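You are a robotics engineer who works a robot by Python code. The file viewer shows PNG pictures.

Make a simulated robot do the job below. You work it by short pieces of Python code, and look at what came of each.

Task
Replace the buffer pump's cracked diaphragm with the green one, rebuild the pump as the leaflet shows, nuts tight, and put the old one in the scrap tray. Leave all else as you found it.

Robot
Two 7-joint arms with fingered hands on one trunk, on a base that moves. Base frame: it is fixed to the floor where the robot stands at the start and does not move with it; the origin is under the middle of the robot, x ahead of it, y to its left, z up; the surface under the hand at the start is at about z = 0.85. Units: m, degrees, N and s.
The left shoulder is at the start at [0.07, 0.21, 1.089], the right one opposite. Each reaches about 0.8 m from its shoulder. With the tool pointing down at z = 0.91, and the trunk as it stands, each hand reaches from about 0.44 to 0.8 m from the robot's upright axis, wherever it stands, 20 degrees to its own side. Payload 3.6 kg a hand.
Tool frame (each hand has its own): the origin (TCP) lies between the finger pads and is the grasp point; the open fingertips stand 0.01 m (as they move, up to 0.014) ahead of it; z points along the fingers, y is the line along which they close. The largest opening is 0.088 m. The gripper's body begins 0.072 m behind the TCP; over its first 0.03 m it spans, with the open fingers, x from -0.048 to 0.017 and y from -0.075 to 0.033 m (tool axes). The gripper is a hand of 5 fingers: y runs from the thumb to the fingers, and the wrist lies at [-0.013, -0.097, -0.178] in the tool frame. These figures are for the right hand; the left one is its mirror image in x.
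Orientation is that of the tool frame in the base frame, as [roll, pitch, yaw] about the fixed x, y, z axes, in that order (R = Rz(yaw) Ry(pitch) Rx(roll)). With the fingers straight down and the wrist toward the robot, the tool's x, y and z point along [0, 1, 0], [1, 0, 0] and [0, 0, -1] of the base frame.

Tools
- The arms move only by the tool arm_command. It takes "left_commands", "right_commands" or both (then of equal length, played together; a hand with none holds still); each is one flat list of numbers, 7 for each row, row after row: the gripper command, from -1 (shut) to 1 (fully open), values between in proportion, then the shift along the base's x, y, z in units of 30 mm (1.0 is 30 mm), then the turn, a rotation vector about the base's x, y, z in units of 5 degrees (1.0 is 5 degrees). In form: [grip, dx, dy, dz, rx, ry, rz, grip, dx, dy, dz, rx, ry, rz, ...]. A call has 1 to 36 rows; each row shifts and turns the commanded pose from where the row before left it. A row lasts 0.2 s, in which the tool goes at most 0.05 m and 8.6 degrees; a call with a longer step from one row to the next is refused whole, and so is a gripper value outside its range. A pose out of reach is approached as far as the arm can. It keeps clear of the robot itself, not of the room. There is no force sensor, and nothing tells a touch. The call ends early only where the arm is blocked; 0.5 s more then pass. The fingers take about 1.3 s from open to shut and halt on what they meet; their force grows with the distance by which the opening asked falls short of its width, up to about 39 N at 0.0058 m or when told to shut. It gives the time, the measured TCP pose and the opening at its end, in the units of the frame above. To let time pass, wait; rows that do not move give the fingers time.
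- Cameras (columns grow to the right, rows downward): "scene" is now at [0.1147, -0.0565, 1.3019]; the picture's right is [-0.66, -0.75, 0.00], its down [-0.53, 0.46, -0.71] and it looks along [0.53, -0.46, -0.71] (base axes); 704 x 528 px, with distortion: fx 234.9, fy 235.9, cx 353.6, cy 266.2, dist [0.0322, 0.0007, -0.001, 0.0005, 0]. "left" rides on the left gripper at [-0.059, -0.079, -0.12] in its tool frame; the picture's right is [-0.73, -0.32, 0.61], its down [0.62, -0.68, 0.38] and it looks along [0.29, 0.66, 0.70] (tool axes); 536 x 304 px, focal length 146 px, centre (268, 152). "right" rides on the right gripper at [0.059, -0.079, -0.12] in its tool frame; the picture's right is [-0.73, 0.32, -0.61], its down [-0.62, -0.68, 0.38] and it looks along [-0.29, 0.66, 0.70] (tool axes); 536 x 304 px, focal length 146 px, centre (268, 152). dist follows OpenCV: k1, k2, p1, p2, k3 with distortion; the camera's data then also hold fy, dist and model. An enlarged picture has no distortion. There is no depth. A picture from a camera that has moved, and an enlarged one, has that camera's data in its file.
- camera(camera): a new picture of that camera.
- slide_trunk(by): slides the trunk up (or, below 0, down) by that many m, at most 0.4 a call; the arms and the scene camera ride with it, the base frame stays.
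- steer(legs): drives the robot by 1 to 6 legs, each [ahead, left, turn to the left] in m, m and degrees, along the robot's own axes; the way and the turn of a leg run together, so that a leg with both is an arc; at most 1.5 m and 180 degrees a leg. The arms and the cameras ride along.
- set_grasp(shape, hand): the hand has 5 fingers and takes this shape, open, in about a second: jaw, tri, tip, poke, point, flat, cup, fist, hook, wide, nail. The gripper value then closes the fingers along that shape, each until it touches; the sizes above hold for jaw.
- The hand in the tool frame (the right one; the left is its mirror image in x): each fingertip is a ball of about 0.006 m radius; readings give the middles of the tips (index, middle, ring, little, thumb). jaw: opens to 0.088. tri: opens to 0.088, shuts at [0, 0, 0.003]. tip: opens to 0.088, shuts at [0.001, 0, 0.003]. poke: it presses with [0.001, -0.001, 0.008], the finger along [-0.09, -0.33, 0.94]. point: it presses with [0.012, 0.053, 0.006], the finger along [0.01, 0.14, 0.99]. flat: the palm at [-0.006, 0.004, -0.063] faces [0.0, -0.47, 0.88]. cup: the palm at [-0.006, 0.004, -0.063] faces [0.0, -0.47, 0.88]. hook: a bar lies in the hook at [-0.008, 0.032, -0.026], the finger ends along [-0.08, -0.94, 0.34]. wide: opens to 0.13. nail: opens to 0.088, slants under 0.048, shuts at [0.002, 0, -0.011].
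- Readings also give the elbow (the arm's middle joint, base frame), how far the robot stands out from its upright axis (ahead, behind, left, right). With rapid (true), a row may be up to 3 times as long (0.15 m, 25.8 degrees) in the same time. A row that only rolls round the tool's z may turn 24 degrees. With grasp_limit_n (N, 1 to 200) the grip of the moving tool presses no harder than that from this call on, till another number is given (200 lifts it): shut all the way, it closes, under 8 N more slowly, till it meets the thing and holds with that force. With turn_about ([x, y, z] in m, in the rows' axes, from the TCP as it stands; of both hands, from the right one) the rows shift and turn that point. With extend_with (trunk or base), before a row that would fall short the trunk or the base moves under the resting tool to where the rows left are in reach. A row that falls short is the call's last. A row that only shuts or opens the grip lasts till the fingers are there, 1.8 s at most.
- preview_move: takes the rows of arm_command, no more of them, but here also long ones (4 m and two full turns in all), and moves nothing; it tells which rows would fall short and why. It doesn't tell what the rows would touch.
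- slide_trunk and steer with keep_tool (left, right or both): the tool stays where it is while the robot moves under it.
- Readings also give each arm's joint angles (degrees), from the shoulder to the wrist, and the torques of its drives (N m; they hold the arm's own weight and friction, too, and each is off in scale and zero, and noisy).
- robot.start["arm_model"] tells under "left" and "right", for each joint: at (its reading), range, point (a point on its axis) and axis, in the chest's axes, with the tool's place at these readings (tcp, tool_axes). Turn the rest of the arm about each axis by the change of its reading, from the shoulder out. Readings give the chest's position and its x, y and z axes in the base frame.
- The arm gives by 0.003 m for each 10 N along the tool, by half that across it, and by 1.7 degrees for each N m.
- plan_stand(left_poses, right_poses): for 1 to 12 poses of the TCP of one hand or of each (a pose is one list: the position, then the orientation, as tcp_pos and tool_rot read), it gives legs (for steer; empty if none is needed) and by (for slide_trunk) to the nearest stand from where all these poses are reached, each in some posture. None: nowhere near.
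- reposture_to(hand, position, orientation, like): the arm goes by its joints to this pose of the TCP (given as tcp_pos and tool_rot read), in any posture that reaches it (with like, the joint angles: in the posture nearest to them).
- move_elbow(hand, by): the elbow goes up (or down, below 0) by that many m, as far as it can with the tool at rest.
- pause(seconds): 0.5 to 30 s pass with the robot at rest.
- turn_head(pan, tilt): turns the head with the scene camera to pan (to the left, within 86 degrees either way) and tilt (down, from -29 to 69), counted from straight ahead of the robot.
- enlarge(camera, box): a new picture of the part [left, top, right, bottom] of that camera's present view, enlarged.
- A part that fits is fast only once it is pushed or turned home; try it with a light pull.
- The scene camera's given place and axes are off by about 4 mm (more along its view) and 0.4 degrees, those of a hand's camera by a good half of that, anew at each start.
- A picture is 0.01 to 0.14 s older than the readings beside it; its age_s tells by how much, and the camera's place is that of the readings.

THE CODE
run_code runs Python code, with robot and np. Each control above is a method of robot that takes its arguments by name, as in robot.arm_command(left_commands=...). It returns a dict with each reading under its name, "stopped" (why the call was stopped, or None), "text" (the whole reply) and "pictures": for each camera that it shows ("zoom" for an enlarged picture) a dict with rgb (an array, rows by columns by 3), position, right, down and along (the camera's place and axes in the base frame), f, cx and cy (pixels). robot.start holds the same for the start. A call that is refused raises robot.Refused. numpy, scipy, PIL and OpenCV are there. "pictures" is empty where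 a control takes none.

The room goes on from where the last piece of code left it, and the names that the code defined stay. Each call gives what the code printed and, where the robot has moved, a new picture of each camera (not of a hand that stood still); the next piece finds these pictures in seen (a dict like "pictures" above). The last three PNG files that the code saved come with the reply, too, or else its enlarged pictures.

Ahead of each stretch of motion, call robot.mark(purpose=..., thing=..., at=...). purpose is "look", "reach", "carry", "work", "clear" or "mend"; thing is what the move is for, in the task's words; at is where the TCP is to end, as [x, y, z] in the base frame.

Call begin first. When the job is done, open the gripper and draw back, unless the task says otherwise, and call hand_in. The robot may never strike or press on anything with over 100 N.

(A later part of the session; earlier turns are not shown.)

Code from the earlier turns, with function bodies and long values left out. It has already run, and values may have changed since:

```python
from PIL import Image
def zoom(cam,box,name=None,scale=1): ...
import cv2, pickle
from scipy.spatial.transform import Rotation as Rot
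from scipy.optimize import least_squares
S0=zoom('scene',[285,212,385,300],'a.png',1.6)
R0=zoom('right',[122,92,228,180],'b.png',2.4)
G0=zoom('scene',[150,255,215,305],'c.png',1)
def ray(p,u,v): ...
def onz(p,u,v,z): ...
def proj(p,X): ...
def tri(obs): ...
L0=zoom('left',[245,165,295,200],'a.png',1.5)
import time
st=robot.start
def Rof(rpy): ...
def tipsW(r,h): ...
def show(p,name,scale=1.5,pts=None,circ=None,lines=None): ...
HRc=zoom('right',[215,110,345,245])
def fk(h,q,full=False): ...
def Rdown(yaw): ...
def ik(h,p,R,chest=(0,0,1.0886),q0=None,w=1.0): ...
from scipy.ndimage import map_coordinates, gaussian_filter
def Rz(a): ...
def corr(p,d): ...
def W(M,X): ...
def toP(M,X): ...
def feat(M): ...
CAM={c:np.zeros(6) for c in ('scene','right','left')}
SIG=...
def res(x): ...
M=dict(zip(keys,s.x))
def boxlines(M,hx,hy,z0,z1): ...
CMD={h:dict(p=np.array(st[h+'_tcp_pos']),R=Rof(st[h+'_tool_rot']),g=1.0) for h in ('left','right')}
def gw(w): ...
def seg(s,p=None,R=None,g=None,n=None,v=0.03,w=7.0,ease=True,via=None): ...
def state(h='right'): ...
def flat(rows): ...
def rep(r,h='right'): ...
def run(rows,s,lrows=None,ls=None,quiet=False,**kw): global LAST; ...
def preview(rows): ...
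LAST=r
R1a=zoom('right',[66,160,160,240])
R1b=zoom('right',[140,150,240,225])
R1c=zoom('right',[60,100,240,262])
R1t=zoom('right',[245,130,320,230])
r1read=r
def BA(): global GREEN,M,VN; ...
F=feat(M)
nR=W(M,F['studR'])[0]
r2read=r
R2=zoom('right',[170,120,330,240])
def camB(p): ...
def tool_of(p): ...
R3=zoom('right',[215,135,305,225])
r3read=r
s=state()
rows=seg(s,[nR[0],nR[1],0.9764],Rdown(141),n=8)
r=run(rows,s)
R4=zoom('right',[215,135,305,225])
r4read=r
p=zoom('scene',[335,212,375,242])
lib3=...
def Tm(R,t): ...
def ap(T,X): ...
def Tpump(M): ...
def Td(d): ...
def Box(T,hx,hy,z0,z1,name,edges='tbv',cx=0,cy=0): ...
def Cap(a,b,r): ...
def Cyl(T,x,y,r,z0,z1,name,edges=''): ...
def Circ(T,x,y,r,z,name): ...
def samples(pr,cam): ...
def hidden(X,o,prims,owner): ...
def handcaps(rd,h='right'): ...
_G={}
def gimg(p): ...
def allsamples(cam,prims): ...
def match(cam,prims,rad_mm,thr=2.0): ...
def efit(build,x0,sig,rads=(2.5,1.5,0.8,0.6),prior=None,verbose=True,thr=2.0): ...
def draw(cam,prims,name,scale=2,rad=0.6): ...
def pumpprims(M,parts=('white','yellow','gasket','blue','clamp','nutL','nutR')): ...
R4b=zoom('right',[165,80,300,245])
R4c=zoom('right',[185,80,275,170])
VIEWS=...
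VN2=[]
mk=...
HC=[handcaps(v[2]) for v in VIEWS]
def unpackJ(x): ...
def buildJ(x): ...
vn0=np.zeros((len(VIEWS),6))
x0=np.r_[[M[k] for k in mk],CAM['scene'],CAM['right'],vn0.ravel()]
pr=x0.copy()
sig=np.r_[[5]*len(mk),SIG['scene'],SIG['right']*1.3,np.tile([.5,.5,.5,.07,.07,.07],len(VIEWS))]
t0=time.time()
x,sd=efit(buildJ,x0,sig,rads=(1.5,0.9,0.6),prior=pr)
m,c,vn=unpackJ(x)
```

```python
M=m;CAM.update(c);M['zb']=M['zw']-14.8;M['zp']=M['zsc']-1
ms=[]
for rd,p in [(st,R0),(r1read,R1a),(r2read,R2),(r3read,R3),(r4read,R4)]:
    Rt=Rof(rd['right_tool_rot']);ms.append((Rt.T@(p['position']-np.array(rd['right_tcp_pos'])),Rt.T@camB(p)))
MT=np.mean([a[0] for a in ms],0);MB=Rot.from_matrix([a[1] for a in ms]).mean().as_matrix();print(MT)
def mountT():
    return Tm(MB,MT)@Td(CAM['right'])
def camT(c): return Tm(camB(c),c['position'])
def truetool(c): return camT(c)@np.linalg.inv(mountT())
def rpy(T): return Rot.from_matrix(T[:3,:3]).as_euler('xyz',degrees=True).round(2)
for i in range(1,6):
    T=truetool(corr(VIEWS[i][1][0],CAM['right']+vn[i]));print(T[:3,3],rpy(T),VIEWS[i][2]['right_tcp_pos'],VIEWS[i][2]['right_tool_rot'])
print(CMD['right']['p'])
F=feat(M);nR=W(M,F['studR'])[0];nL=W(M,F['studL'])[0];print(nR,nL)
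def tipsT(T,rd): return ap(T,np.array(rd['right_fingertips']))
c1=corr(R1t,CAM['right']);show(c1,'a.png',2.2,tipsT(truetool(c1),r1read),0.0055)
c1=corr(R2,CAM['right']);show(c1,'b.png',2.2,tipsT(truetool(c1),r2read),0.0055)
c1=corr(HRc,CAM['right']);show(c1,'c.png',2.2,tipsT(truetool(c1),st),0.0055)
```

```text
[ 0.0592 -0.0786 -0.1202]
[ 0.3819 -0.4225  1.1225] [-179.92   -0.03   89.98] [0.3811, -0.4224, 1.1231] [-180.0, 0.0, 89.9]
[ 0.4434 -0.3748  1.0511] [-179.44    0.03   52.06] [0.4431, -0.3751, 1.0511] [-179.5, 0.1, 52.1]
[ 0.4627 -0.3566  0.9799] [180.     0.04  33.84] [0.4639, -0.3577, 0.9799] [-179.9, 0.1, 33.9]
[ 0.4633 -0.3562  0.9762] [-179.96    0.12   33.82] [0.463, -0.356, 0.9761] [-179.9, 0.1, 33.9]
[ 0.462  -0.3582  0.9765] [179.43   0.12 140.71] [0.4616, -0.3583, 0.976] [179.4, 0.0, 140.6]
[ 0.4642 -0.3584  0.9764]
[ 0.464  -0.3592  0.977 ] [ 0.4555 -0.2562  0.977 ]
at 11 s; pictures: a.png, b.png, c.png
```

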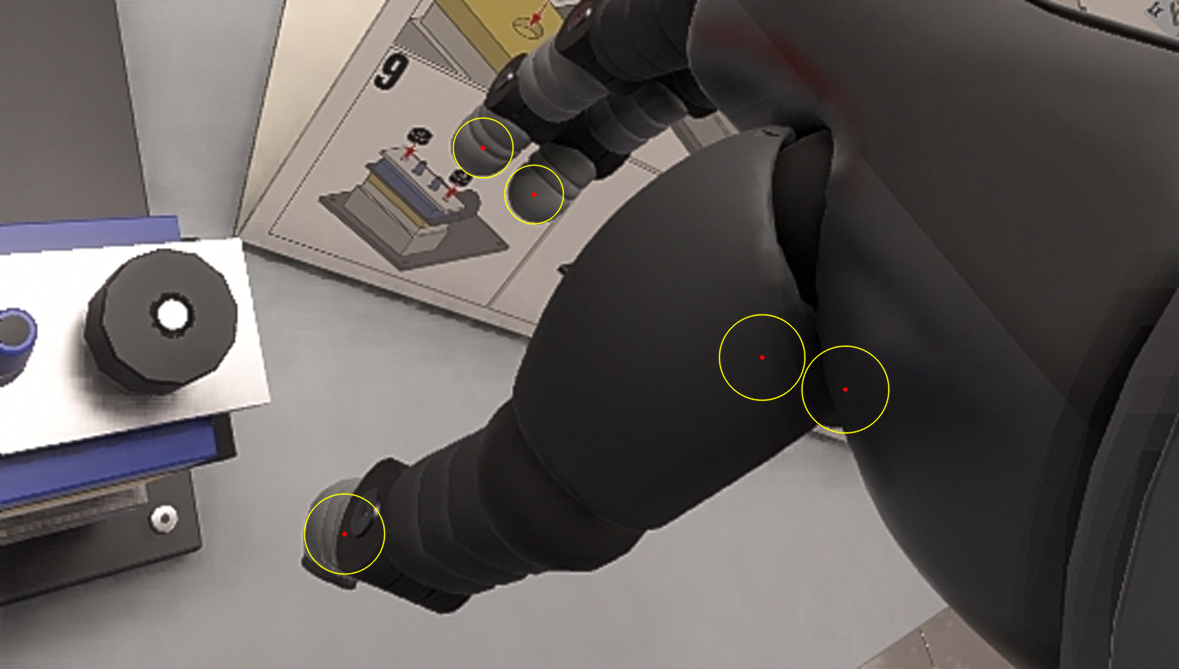

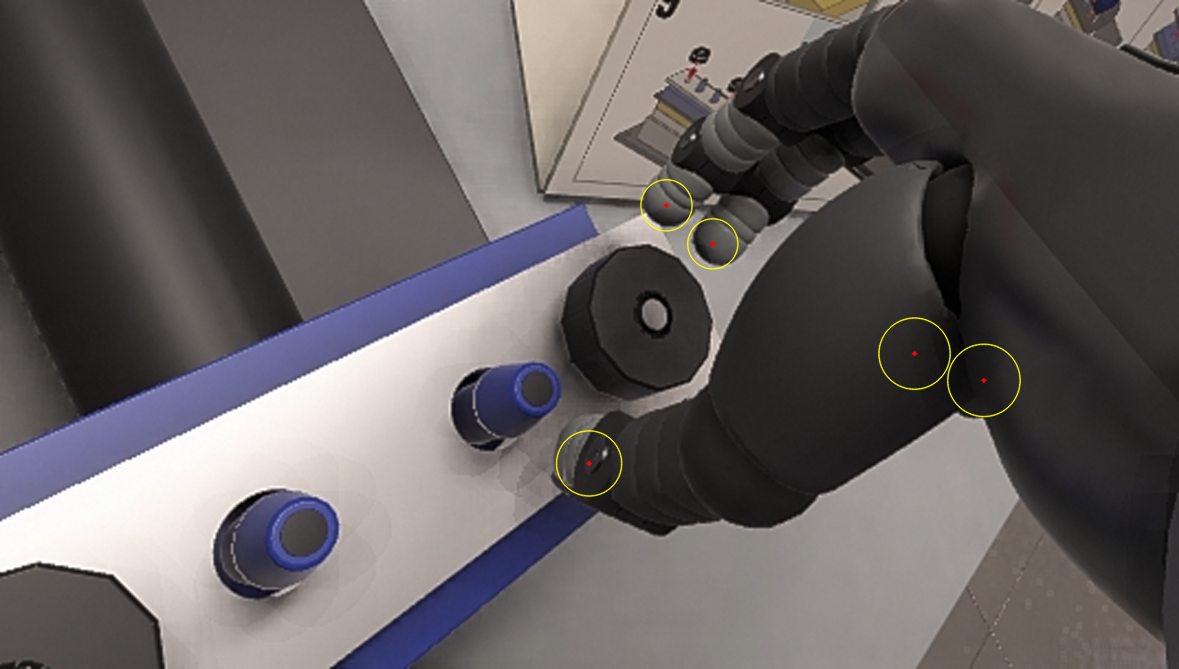

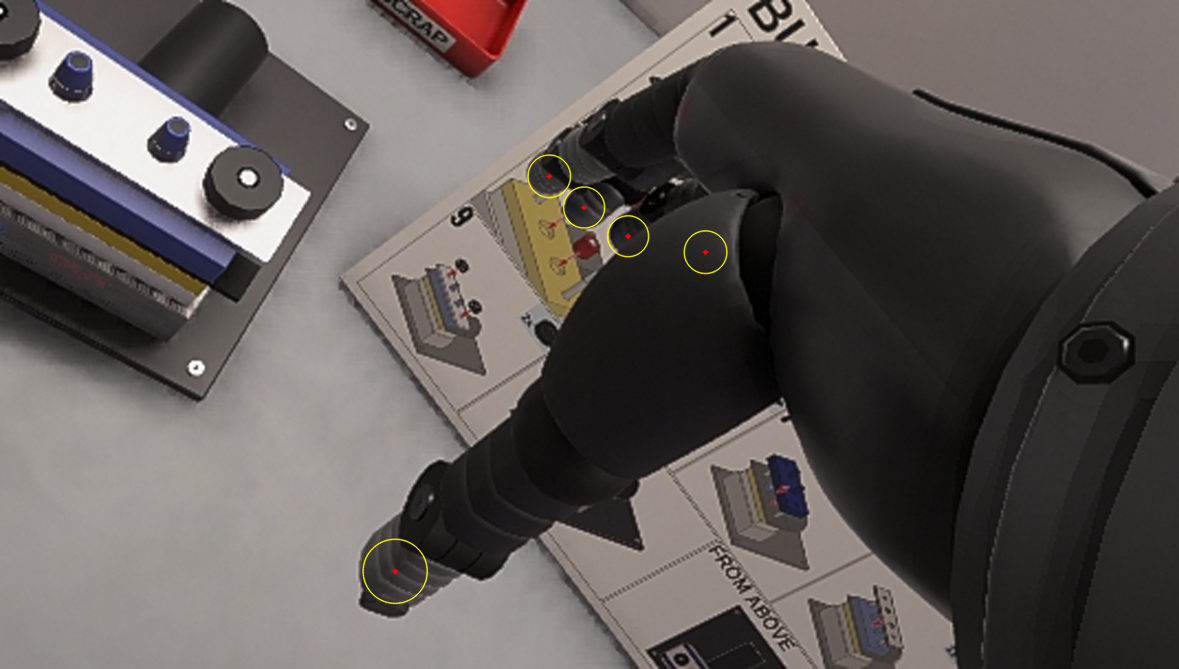

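```python
CMD['right']['p']=CMD['right']['p']+[-0.0014,0.0019,0.0001]
def grip(s,g): s['g']=g; return [[g,0,0,0,0,0,0]]
def roll(s,yaw,n=6,dz=0):
    """pure roll about the tool's z"""
    y0=Rot.from_matrix(s['R']).as_euler('xyz',degrees=True)[2];d=(yaw-y0+180)%360-180
    wts={5:[.17,.22,.22,.22,.17],6:[.11,.185,.205,.205,.185,.11],7:[.08,.15,.18,.18,.18,.15,.08]}.get(n,[1/n]*n)
    s['R']=Rz(d)@s['R'];s['p']=s['p']+[0,0,dz]
    return [[s['g'],0,0,dz*w/0.03,0,0,d*w/5] for w in wts]
OPEN=gw(0.040)
s=state();rows=grip(s,OPEN)+seg(s,[nR[0],nR[1],0.9758],n=1)+roll(s,34)
print(np.array(rows).round(3))
robot.mark(purpose='work',thing='right nut',at=[float(nR[0]),float(nR[1]),0.976])
r=run(rows,s,grasp_limit_n=14)
def nutfit(rd,y0,ztop,cams=('right',),parts=('white','yellow','gasket','blue','clamp'),name=None):
    p=zoom('right',[225,150,295,200]);pb=zoom('right',[150,100,310,250]);hc=handcaps(rd)
    x,sd=efit(lambda x:[(corr(q,CAM['right']+x),pumpprims(M,parts+('nutL','nutR'))+hc) for q in (p,pb)],np.zeros(6),[.7,.7,.7,.08,.08,.08],verbose=False)
    c=corr(p,CAM['right']+x);T=truetool(c);print('true tool',T[:3,3],rpy(T),'d',((T[:3,3]-CMD['right']['p'])*1000).round(1))
    return c
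c5=nutfit(r,-1,0);show(c5,'a.png',2.2)
p=zoom('scene',[340,215,370,240]);show(p,'b.png',1.2)
```

```text
[[-0.091  0.     0.     0.     0.     0.     0.   ]
 [-0.091  0.042 -0.09  -0.023  0.     0.     0.   ]
 [-0.091  0.     0.     0.     0.     0.    -2.354]
 [-0.091  0.     0.     0.     0.     0.    -3.959]
 [-0.091  0.     0.     0.     0.     0.    -4.387]
 [-0.091  0.     0.     0.     0.     0.    -4.387]
 [-0.091  0.     0.     0.     0.     0.    -3.959]
 [-0.091  0.     0.     0.     0.     0.    -2.354]]
t=14.3 right p=[ 0.4624 -0.3595  0.9755] err=[-1.6 -0.3 -0.3] rot=[179.6, 0.0, 33.8] rerr=[-0.33 -0.22 -0.2 ] w=0.0394 q=[-22 134  16 122  81 -70 112] stop=None
true tool [ 0.4635 -0.359   0.9754] [179.66  -0.05  33.8 ] d [-0.5  0.1 -0.4]
at 14 s; pictures: scene, right, a.png, b.png
```

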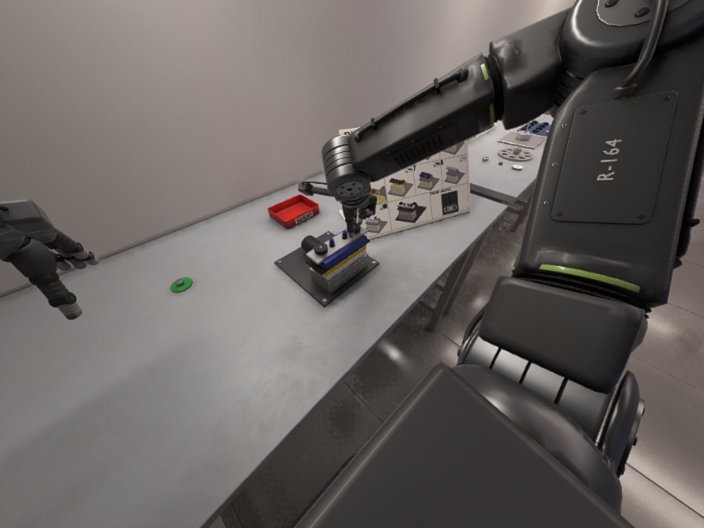

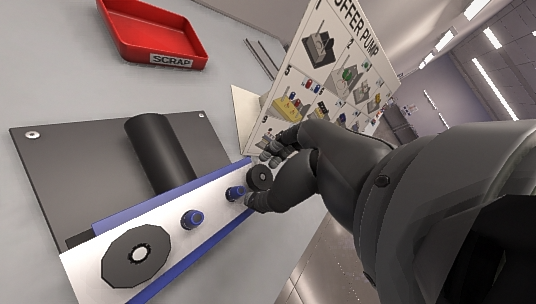

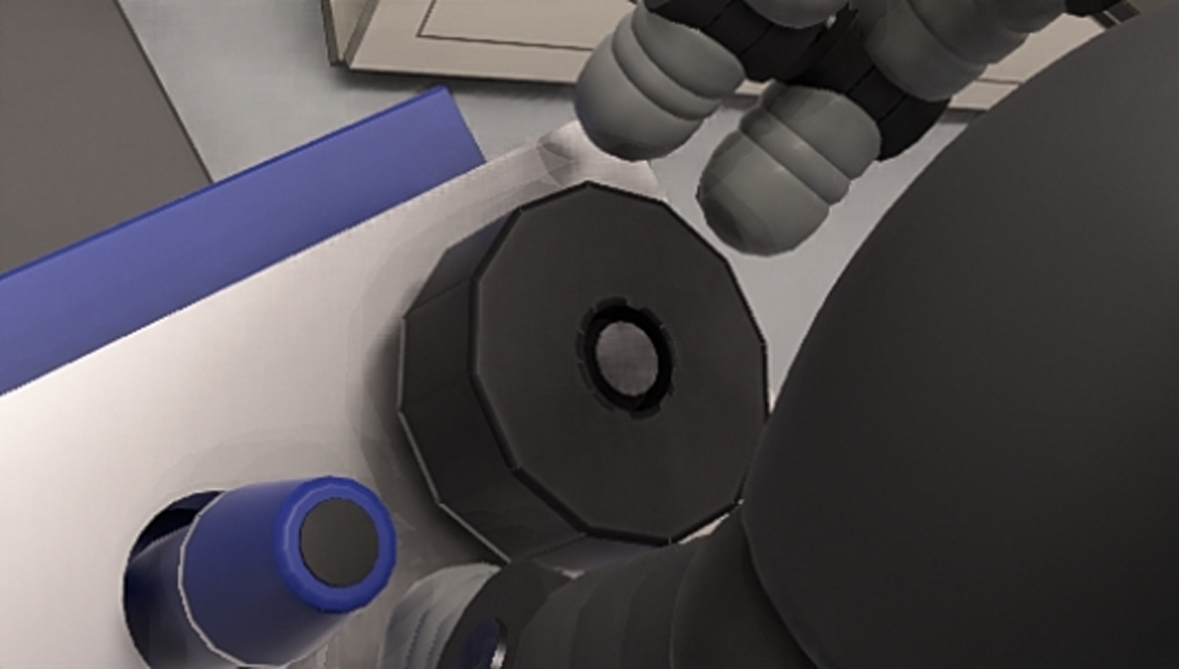

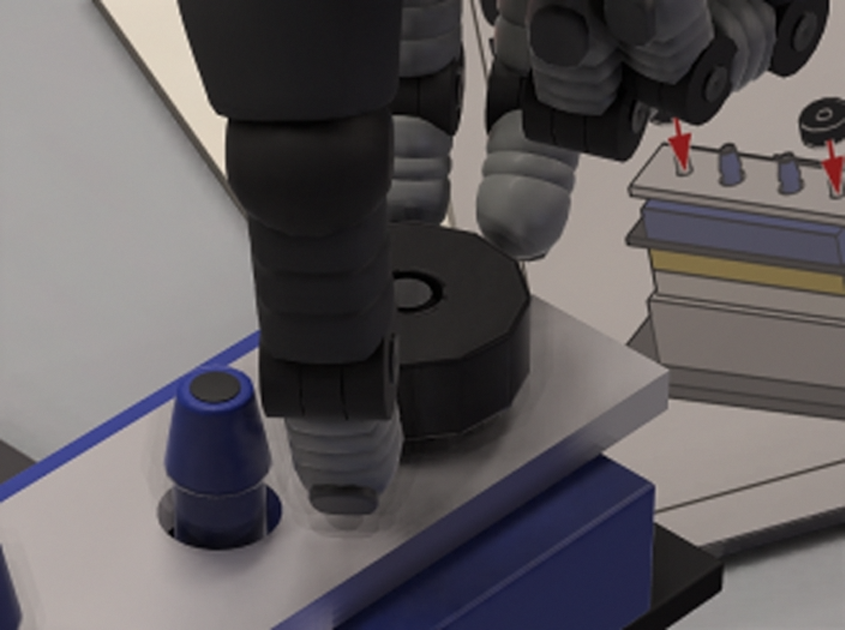

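```python
_samples0=samples
def samples(pr,cam):
    if 'ph' in pr:
        a=np.radians(pr['ph'])+np.arange(13)*np.pi/6;v=pr['c']+pr['rr']*np.c_[np.cos(a),np.sin(a)];X=[];D=[]
        for ch,z in (('t',pr['z1']),('b',pr['z0'])):
            if ch in pr['e']:
                for t in (.15,.38,.62,.85):
                    X.append(np.c_[v[:-1]*(1-t)+v[1:]*t,[z]*12]);d=np.diff(v,axis=0);D.append(np.c_[d/np.linalg.norm(d,axis=1)[:,None],[0]*12])
        return ap(pr['T'],np.vstack(X)),np.vstack(D)@pr['T'][:3,:3].T
    return _samples0(pr,cam)
NR=14.9;NH=10.5
def Nut(T,x,y,ztop,ph,r=None,h=None,e='tb'):
    r=r or NR;h=h or NH
    d=Cyl(T,x,y,r*0.966,ztop-h,ztop,'nut',e);d.update(ph=ph,rr=r/1000);return d
def score(c,P,rad=0.35):
    idx,uv,n,ppm,ow=match(c,P,rad,3.0);return len(idx)
def nutheight(c,rd,side,z0,z1,name=None,free=False):
    T=Tpump(M);y=M['s']*side;hc=handcaps(rd)+[Cyl(T,0,side*M['n'],6.5,M['zh'],M['zn'],'nip')]
    best=max((score(c,[Nut(T,0,y,z,ph)]+hc),z,ph) for z in np.arange(z0,z1,0.4) for ph in range(0,30,5))
    x,sd=efit(lambda x:[(c,[Nut(T,x[2],y+x[3],x[0],x[1],x[4],x[5])]+hc)],[best[1],best[2],0,0,NR,NH],[2,10,.1,.1]+([.5,1] if free else [.01,.01]),rads=(.6,.4),verbose=False)
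    print('nut',best[0],x.round(2))
    if name: draw(c,[Nut(T,x[2],y+x[3],x[0],x[1],x[4],x[5])]+hc,name,2.2,0.4)
    return x
x=nutheight(c5,r,-1,975,980,'a.png',True)
x=nutheight(corr(R2,CAM['right']+vn[3]),r2read,-1,975,980,None,True)
s=state();rows=[]
for i in range(2): rows+=grip(s,-1)+roll(s,141,dz=0.0004)+grip(s,OPEN)+roll(s,34)
r=run(rows,s,grasp_limit_n=14)
c6=nutfit(r,-1,0);x=nutheight(c6,r,-1,975,983,'b.png',True)
```

```text
nut 49 [977.35   9.57   0.05  -0.01  14.64  10.89]
nut 49 [977.02  12.43   0.01  -0.    14.75  10.67]
t=24.4 right p=[ 0.4644 -0.3586  0.9764] err=[ 0.4  0.6 -0.2] rot=[179.7, -0.1, 34.0] rerr=[-0.19 -0.25 -0.  ] w=0.0399 q=[-21 136  14 122  82 -68 112] stop=None
true tool [ 0.4643 -0.3588  0.976 ] [179.65  -0.14  33.91] d [ 0.3  0.4 -0.6]
nut 46 [977.8    6.49   0.02  -0.    14.86  10.39]
at 24 s; pictures: scene, a.png, b.png
```

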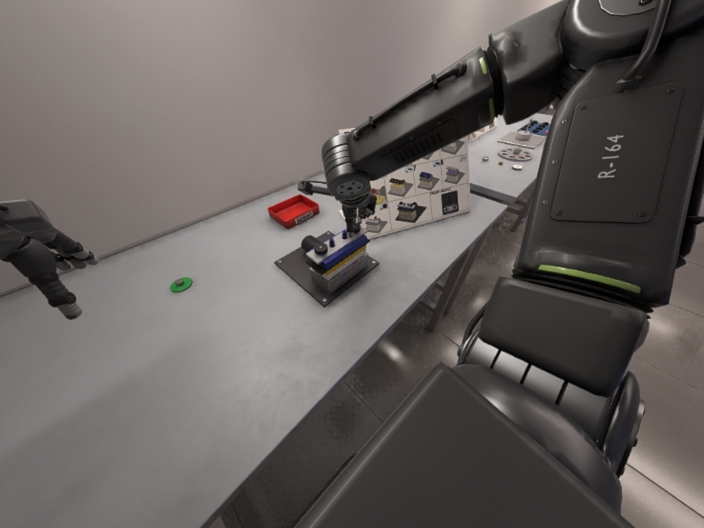

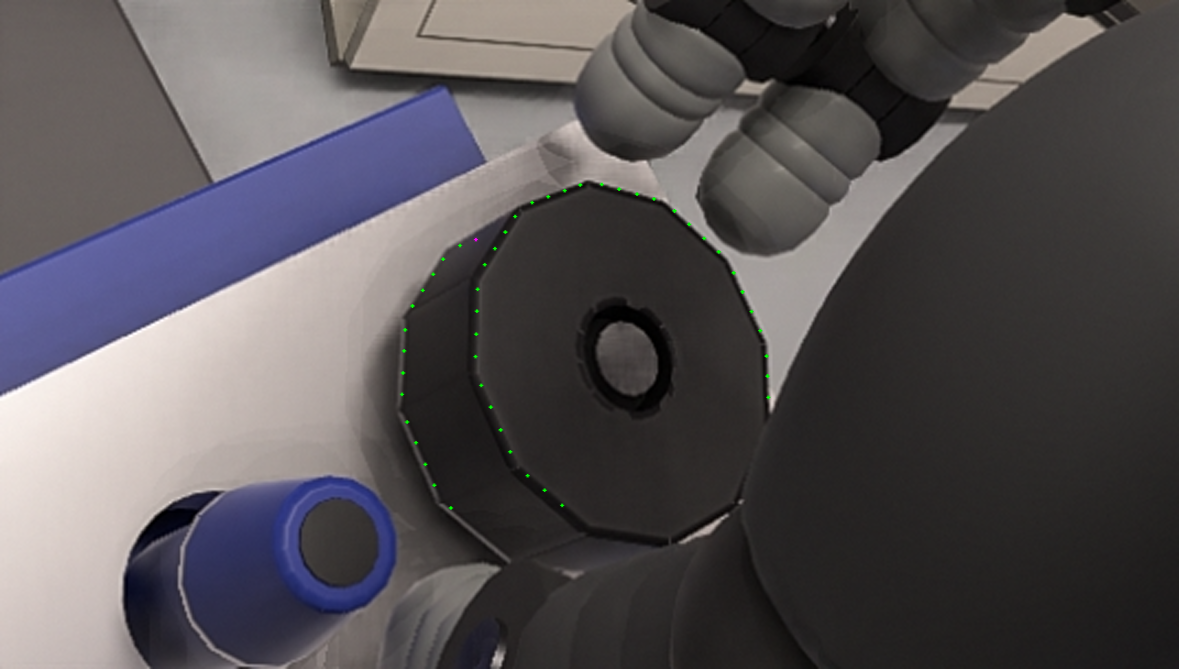

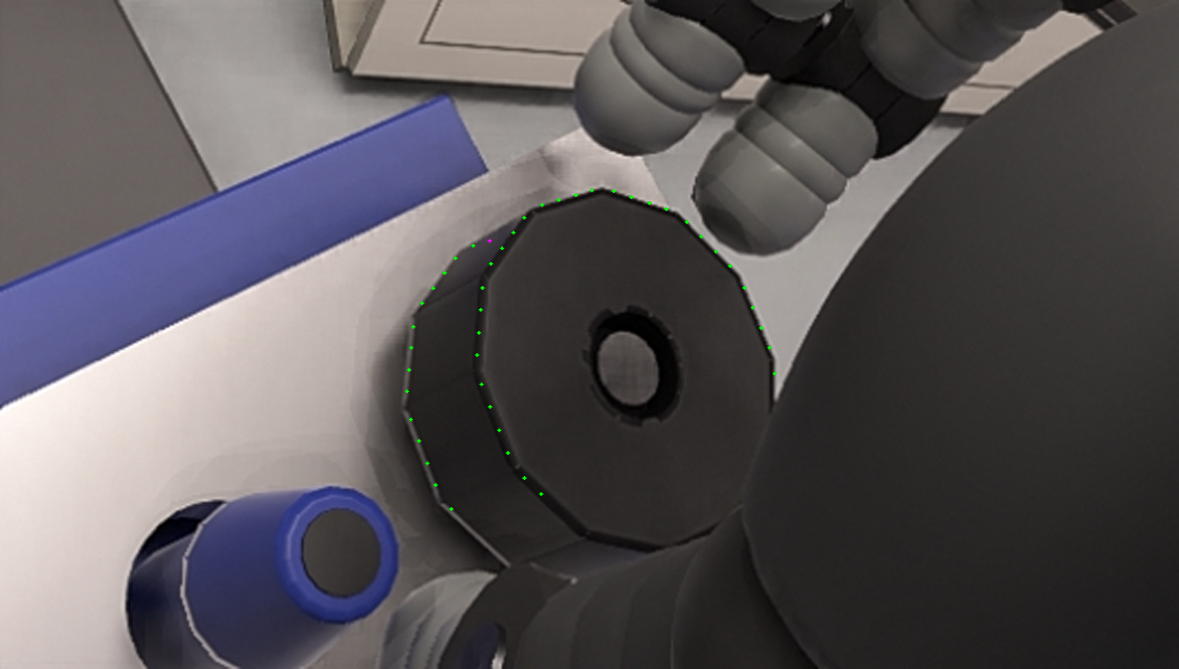

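```python
NR=14.8;NH=10.6
def nutcam(rd,parts=('white','yellow','gasket','blue','clamp'),verbose=False):
    p=zoom('right',[230,152,300,202]);pb=zoom('right',[170,90,320,250]);hc=handcaps(rd)
    x,sd=efit(lambda x:[(corr(q,CAM['right']+x),pumpprims(M,parts+('nutL','nutR'))+hc) for q in (p,pb)],np.zeros(6),[.7,.7,.7,.08,.08,.08],verbose=False,rads=(2,1,.6))
    c=corr(p,CAM['right']+x);T=truetool(c)
    if verbose: print('true tool',T[:3,3],rpy(T),'d',((T[:3,3]-CMD['right']['p'])*1000).round(1))
    return c
def scenecam(rd,box,parts=('white','yellow','gasket','blue','clamp')):
    p=zoom('scene',box);pb=zoom('scene',[285,212,385,300]);hc=handcaps(rd)
    x,sd=efit(lambda x:[(corr(q,CAM['scene']+x),pumpprims(M,parts+('nutL','nutR'))+hc) for q in (p,pb)],np.zeros(6),[.7,.7,.7,.08,.08,.08],verbose=False,rads=(2,1,.6))
    return corr(p,CAM['scene']+x)
NS=3;zn=977.8;first=True
for i in range(3):
    s=state();rows=[]
    if not first: rows+=grip(s,OPEN)+roll(s,34,dz=-0.0015)
    first=False
    rows+=grip(s,-1)+roll(s,141,dz=0.0018);r=run(rows,s);NS+=1
    c=scenecam(r,[340,215,370,240]);x=nutheight(c,r,-1,zn-0.5,zn+3.5,'abc'[i]+'.png')
    print(NS,x[0]-zn);d=x[0]-zn;zn=x[0]
    if d>0.9: break
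```

```text
t=27.4 right p=[ 0.4628 -0.3582  0.977 ] err=[-1.2  1.  -1.4] rot=[179.6, -0.1, 140.8] rerr=[ 0.37 -0.17 -0.2 ] w=0.0184 q=[-18 105  20 104 126 -56 -40] stop=None
nut 29 [978.16  20.37   0.01   0.01  14.8   10.6 ]
4 0.35909191474047475
t=32.6 right p=[ 0.4649 -0.3576  0.976 ] err=[ 0.9  1.6 -2.7] rot=[179.4, 0.0, 140.9] rerr=[ 0.47 -0.38 -0.1 ] w=0.0193 q=[-19 105  20 104 127 -56 -40] stop=None
nut 32 [978.49  -0.06  -0.    -0.01  14.8   10.6 ]
5 0.3330725839908837
t=38.2 right p=[ 0.4647 -0.359   0.9785] err=[ 0.7  0.2 -0.5] rot=[179.6, 0.0, 140.8] rerr=[ 0.31 -0.25 -0.2 ] w=0.0187 q=[-19 105  20 104 126 -57 -40] stop=None
nut 34 [978.84  19.12  -0.01  -0.01  14.8   10.6 ]
6 0.3474517481524799
at 38 s; pictures: scene, right, a.png, b.png, c.png
```

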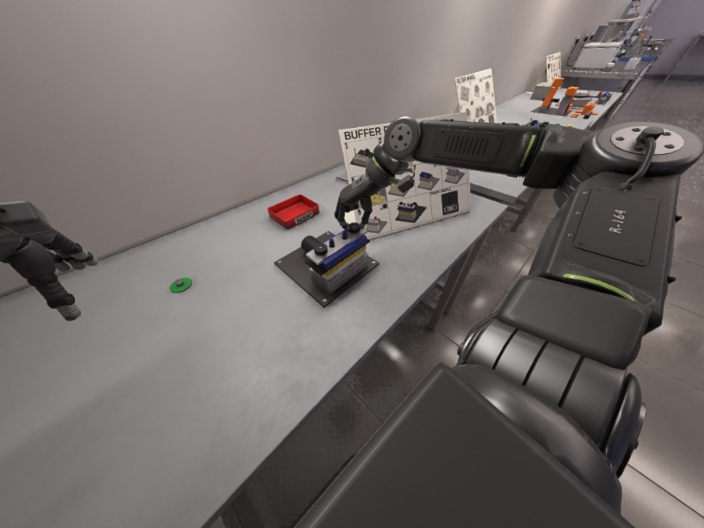

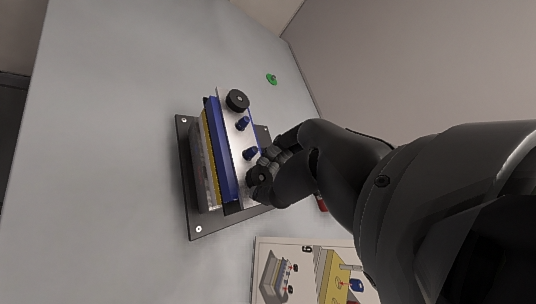

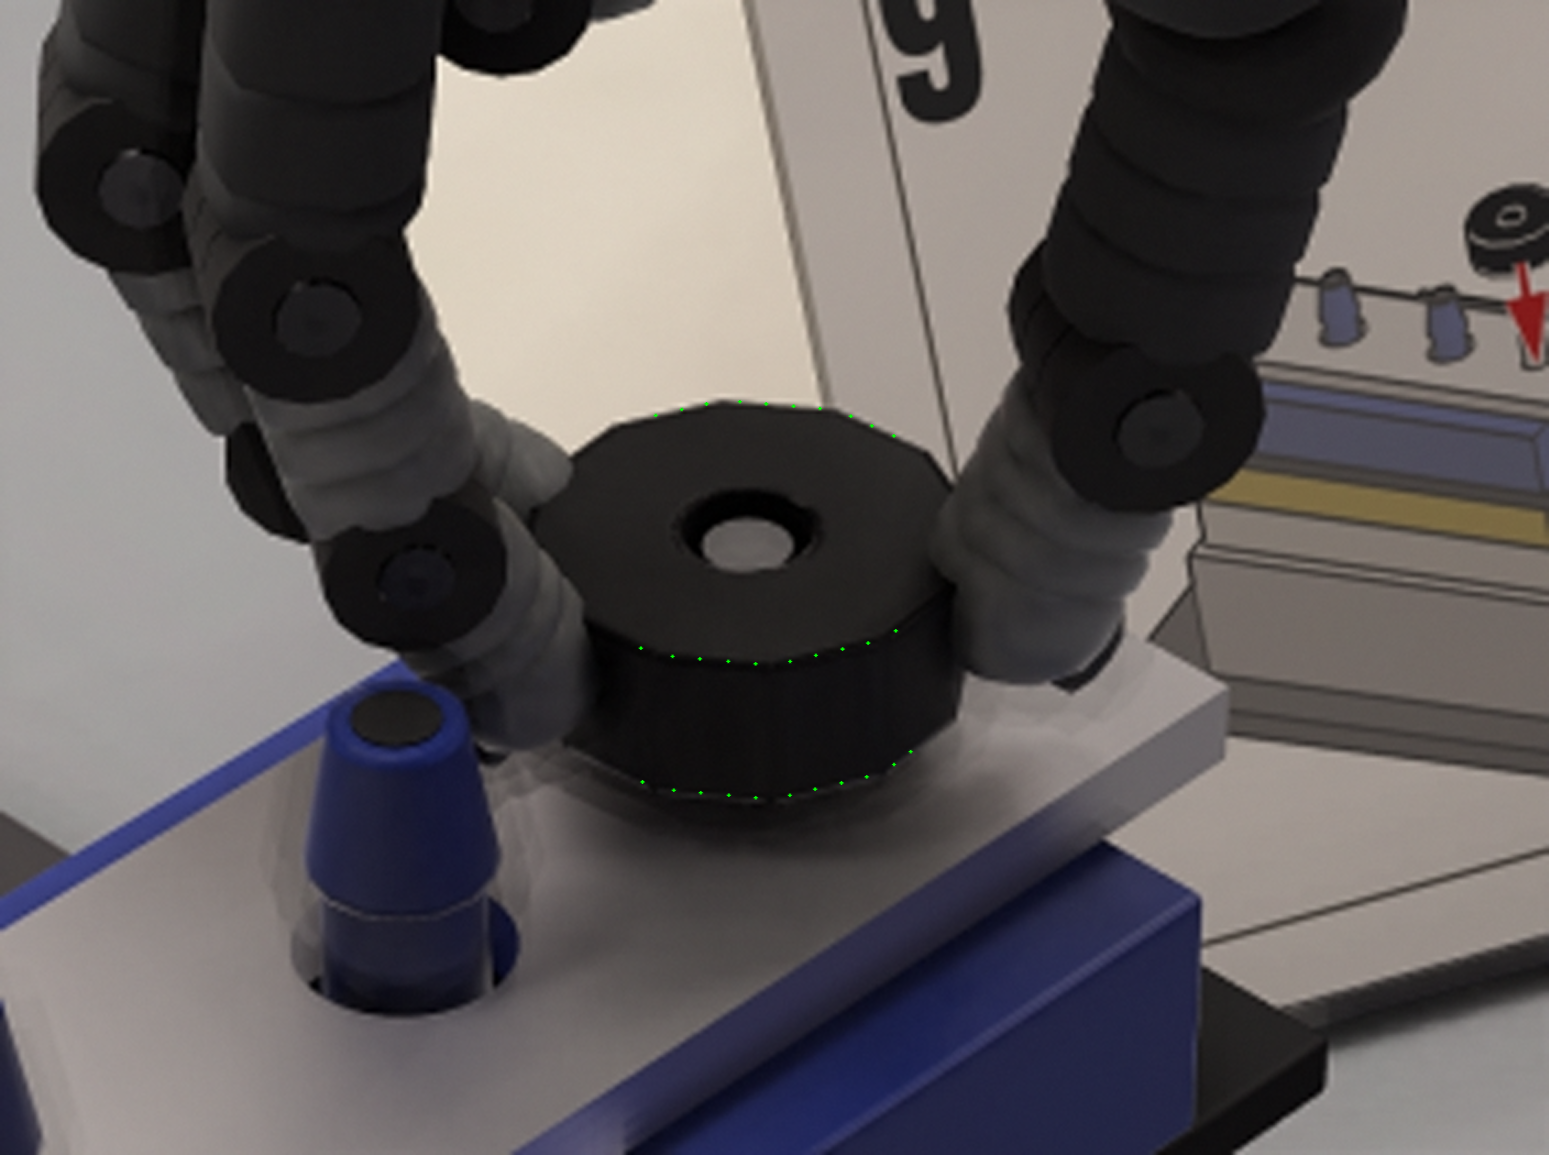

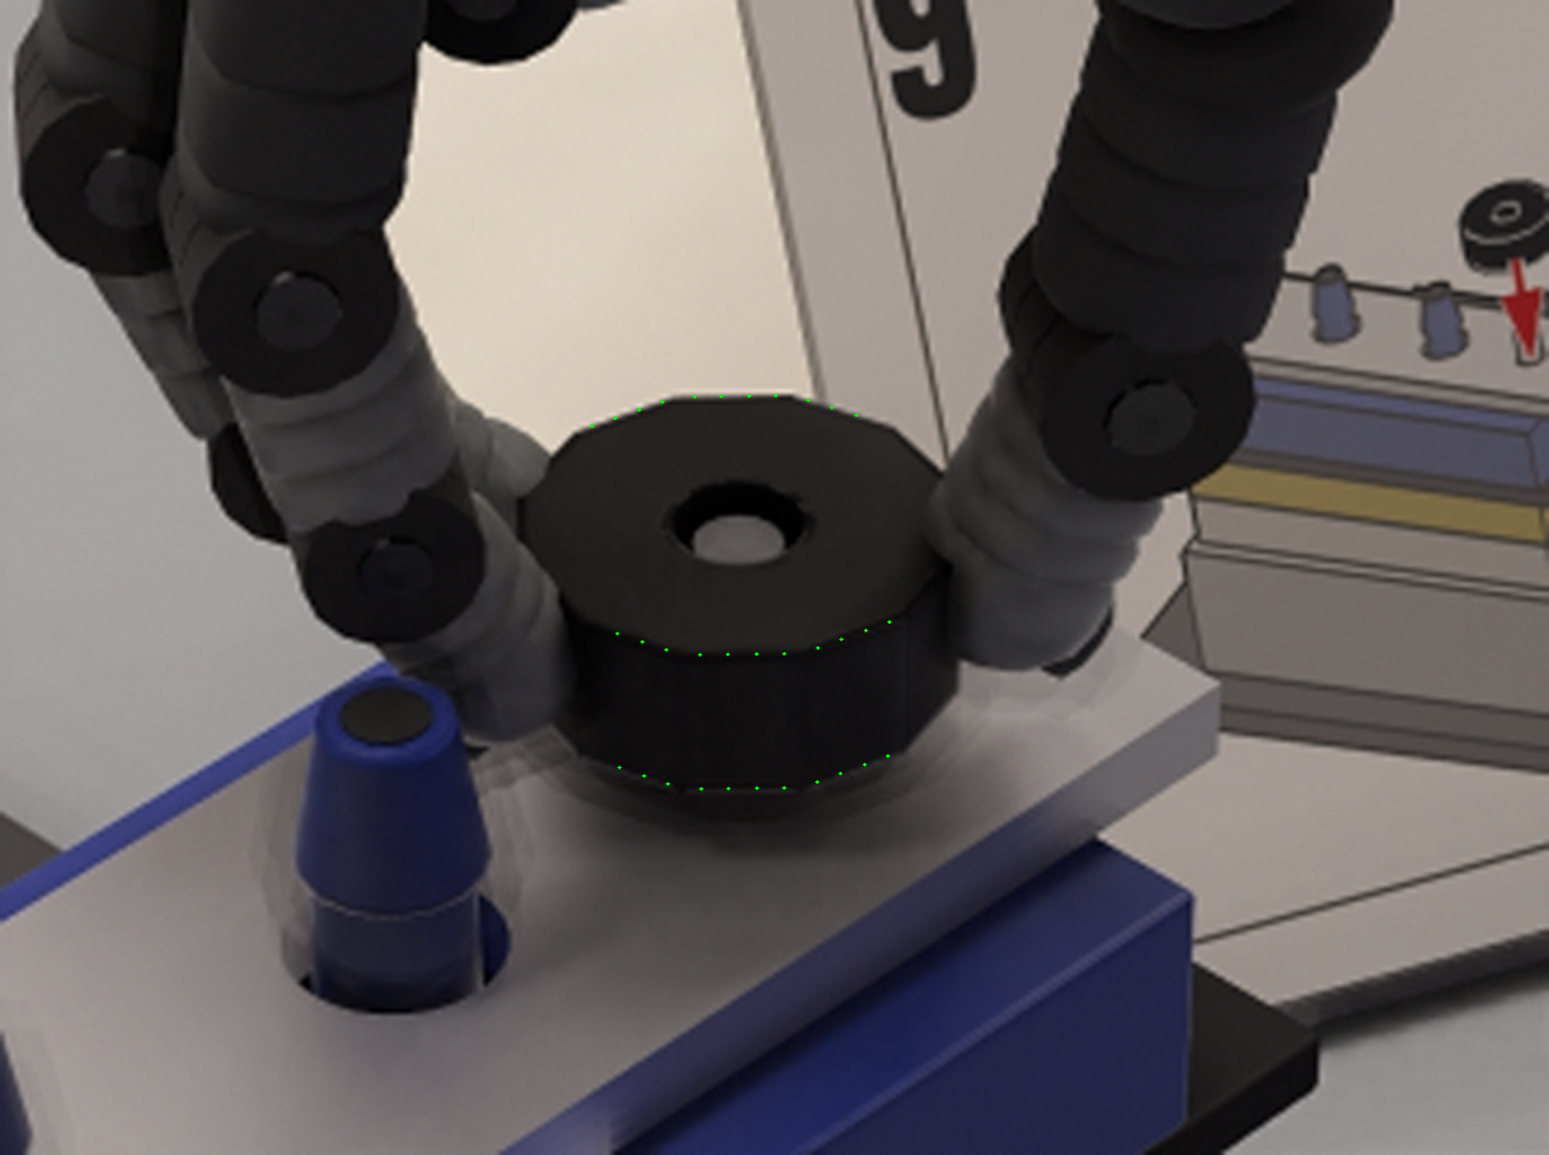

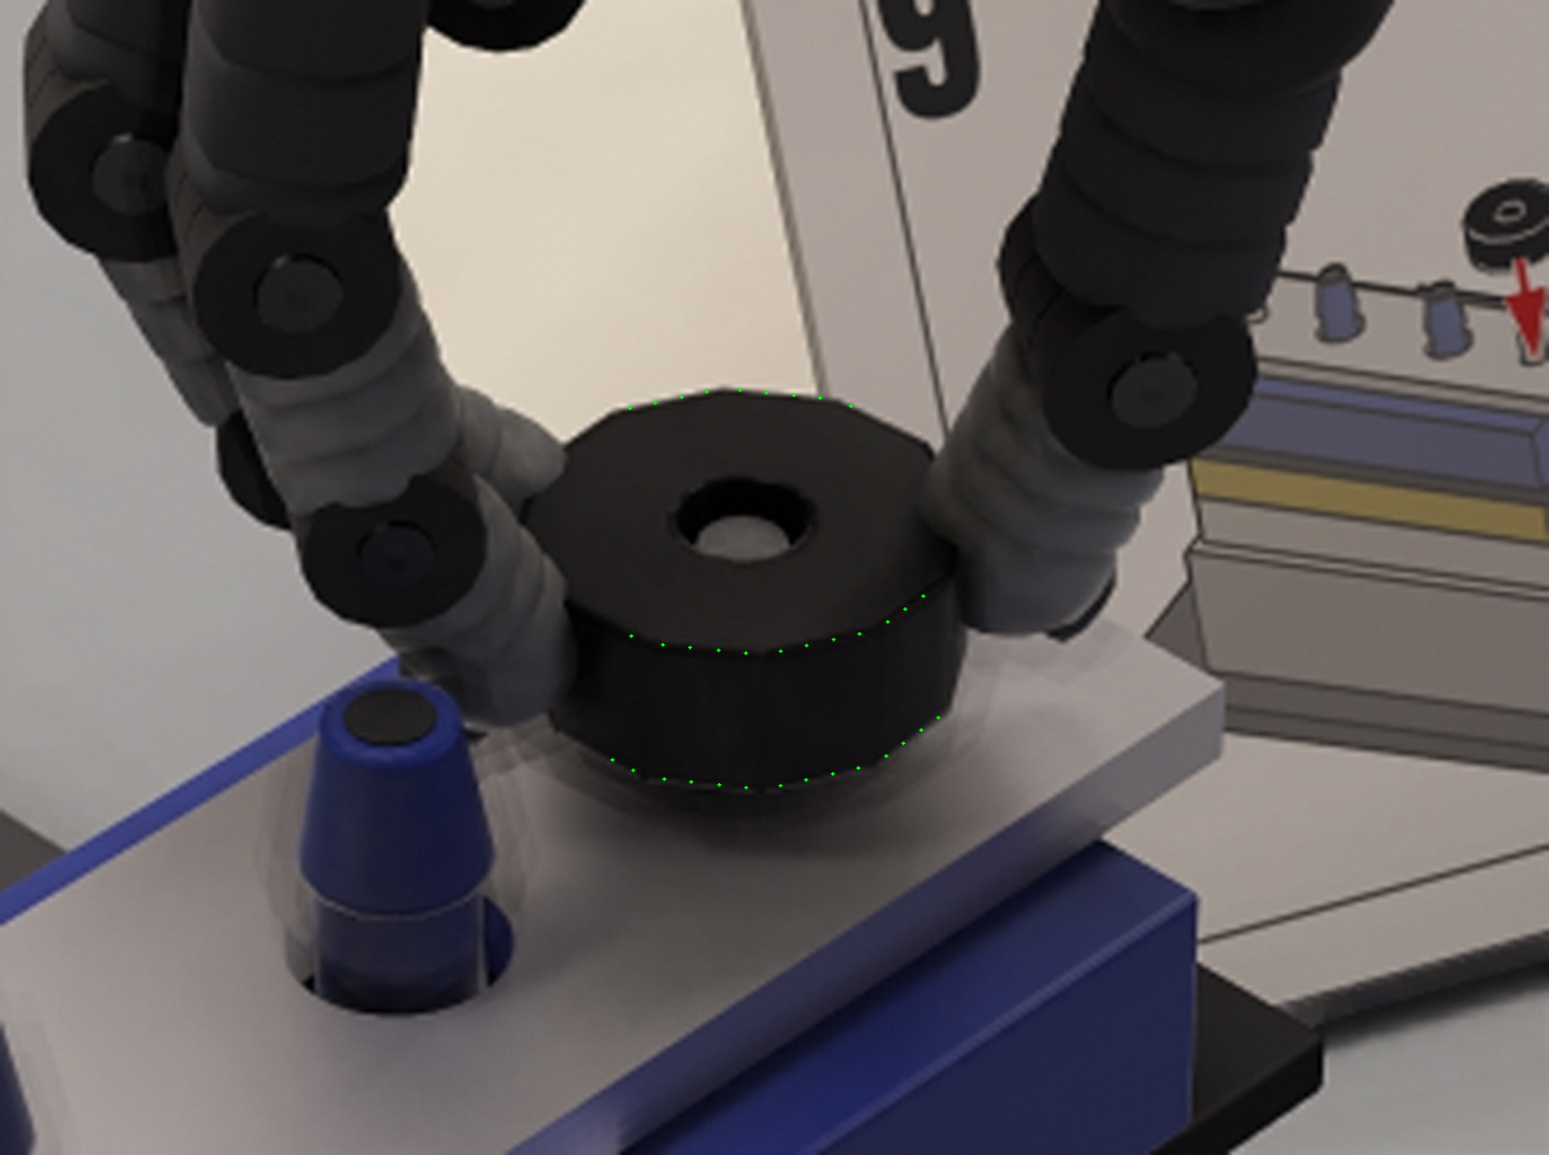

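```python
def unscrew(side,n,y0,y1,zn,NS,first=False,box=None,name='a.png'):
    N=nR if side<0 else nL
    for i in range(n):
        s=state();rows=[]
        if not first: rows+=grip(s,OPEN)+roll(s,y0,dz=(zn-2.2)/1000-s['p'][2])
        first=False
        rows+=grip(s,-1)+roll(s,y1,dz=0.002);r=run(rows,s,quiet=True);NS+=1
        if box: c=scenecam(r,box)
        else: c=nutcam(r)
        x=nutheight(c,r,side,zn-0.5,zn+3.5)
        d=x[0]-zn;zn=x[0];print(NS,round(d,2),r['right_tcp_pos'],r['right_grip_width'],r['time'])
        if d>0.7 or d<0.1: break
    show(c,name,1)
    return zn,NS
zn,NS=unscrew(-1,6,34,141,zn,NS,box=[340,213,370,238])
```

```text
nut 32 [979.22   4.41  -0.01  -0.01  14.8   10.6 ]
7 0.38 [0.4632, -0.3606, 0.9771] 0.0186 43.4
nut 30 [979.54  13.97  -0.    -0.    14.8   10.6 ]
8 0.33 [0.4636, -0.3602, 0.9769] 0.0215 49.0
nut 34 [979.9   28.09  -0.01  -0.01  14.8   10.6 ]
9 0.35 [0.4647, -0.3588, 0.9763] 0.0215 54.6
nut 30 [980.24   8.13  -0.01  -0.    14.8   10.6 ]
10 0.34 [0.4644, -0.3592, 0.9793] 0.0194 60.0
nut 20 [981.43  23.82   0.01   0.01  14.8   10.6 ]
11 1.19 [0.4645, -0.3593, 0.9789] 0.0206 65.4
at 65 s; pictures: scene, a.png
```

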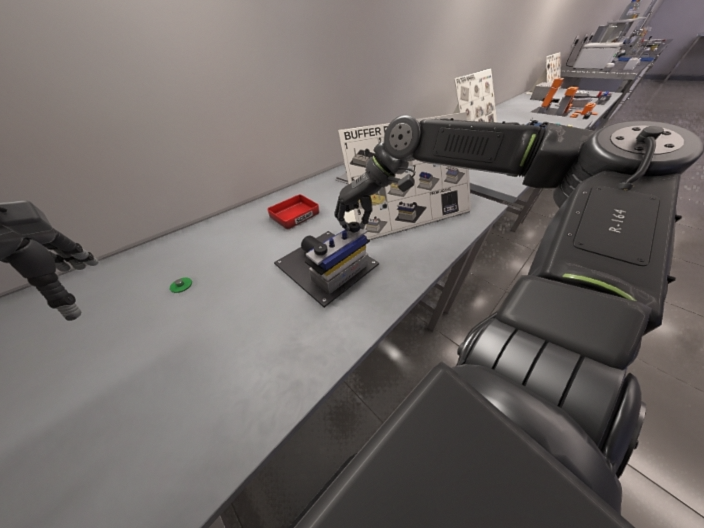

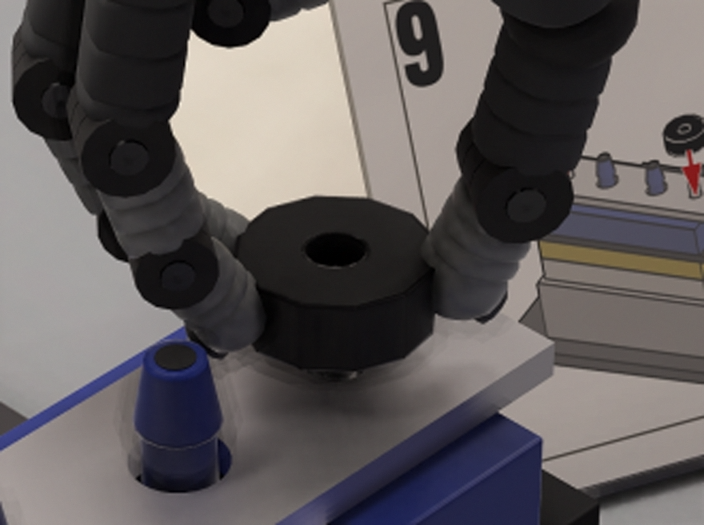

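```python
cS=corr(S0,CAM['scene']+vn[0]);cR4=corr(R4b,CAM['right']+vn[5])
# base plate edges and green disc
def plateprims(x,T=None):
    T=Tpump(M) if T is None else T
    return [Box(T,(x[1]-x[0])/2,x[2],x[3],x[4],'plate','tb',cx=(x[0]+x[1])/2)]
pp=[dict(a,e='') for a in pumpprims(M)]
Sfr=zoom('scene',[305,270,365,315]);Rfr=zoom('right',[170,195,235,250]);hc=handcaps(LAST)
cn=nutcam(LAST,verbose=True);dR=np.linalg.inv(camT(corr(Rfr,CAM['right'])))@camT(cn)
def setT(p,T):
    q=dict(p);q['position']=T[:3,3];q['right'],q['down'],q['along']=T[:3,:3].T;return q
cRf=setT(Rfr,camT(cn));csn=scenecam(LAST,[340,213,370,238]);cSf=setT(Sfr,camT(csn))
x,sd=efit(lambda x:[(cS,pp+plateprims(x)),(cSf,pp+plateprims(x)),(cRf,pp+plateprims(x)+hc),(corr(R1c,CAM['right']+vn[2]),pp+plateprims(x))],[-47,156,96.5,855,861],[3]*5,rads=(2,1.2,.7));print(x,sd);PL=x
draw(cSf,pp+plateprims(x),'a.png',1.3);draw(cRf,pp+plateprims(x)+hc,'b.png',2)
sc=corr(seen['scene'],CAM['scene'])
print('table edge',[onz(sc,u,v,0.855) for u,v in [(205,527),(300,422),(400,320),(505,207)]])
print('leaflet',[onz(sc,u,v,0.855) for u,v in [(369,239),(470,211),(339,209)]])
print('green',tri([(corr(G0,CAM['scene']),311,269),(corr(L0,CAM['left']),350.5/1.5,224/1.5)]))
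G1=zoom('right',[258,66,288,92]);show(G1,'c.png',1.5);cG1=setT(G1,camT(cn))
```

```text
true tool [ 0.4641 -0.3598  0.979 ] [179.45  -0.12 140.98] d [ 0.  -0.6 -1. ]
n [94, 52, 25, 104] rms 0.78
[-47.6985 157.3852  98.1647 856.2364 860.0669] [0.0835 0.2157 0.0857 0.1641 0.1473]
table edge [array([0.2336, 0.0908, 0.855 ]), array([ 0.2484, -0.0547,  0.855 ]), array([ 0.2658, -0.319 ,  0.855 ]), array([ 0.3273, -0.9425,  0.855 ])]
leaflet [array([ 0.5146, -0.4638,  0.855 ]), array([ 0.3944, -0.831 ,  0.855 ]), array([ 0.7075, -0.5012,  0.855 ])]
green (array([0.6917, 0.0113, 0.8674]), [0.81, 0.81])
at 65 s; pictures: a.png, b.png, c.png
```

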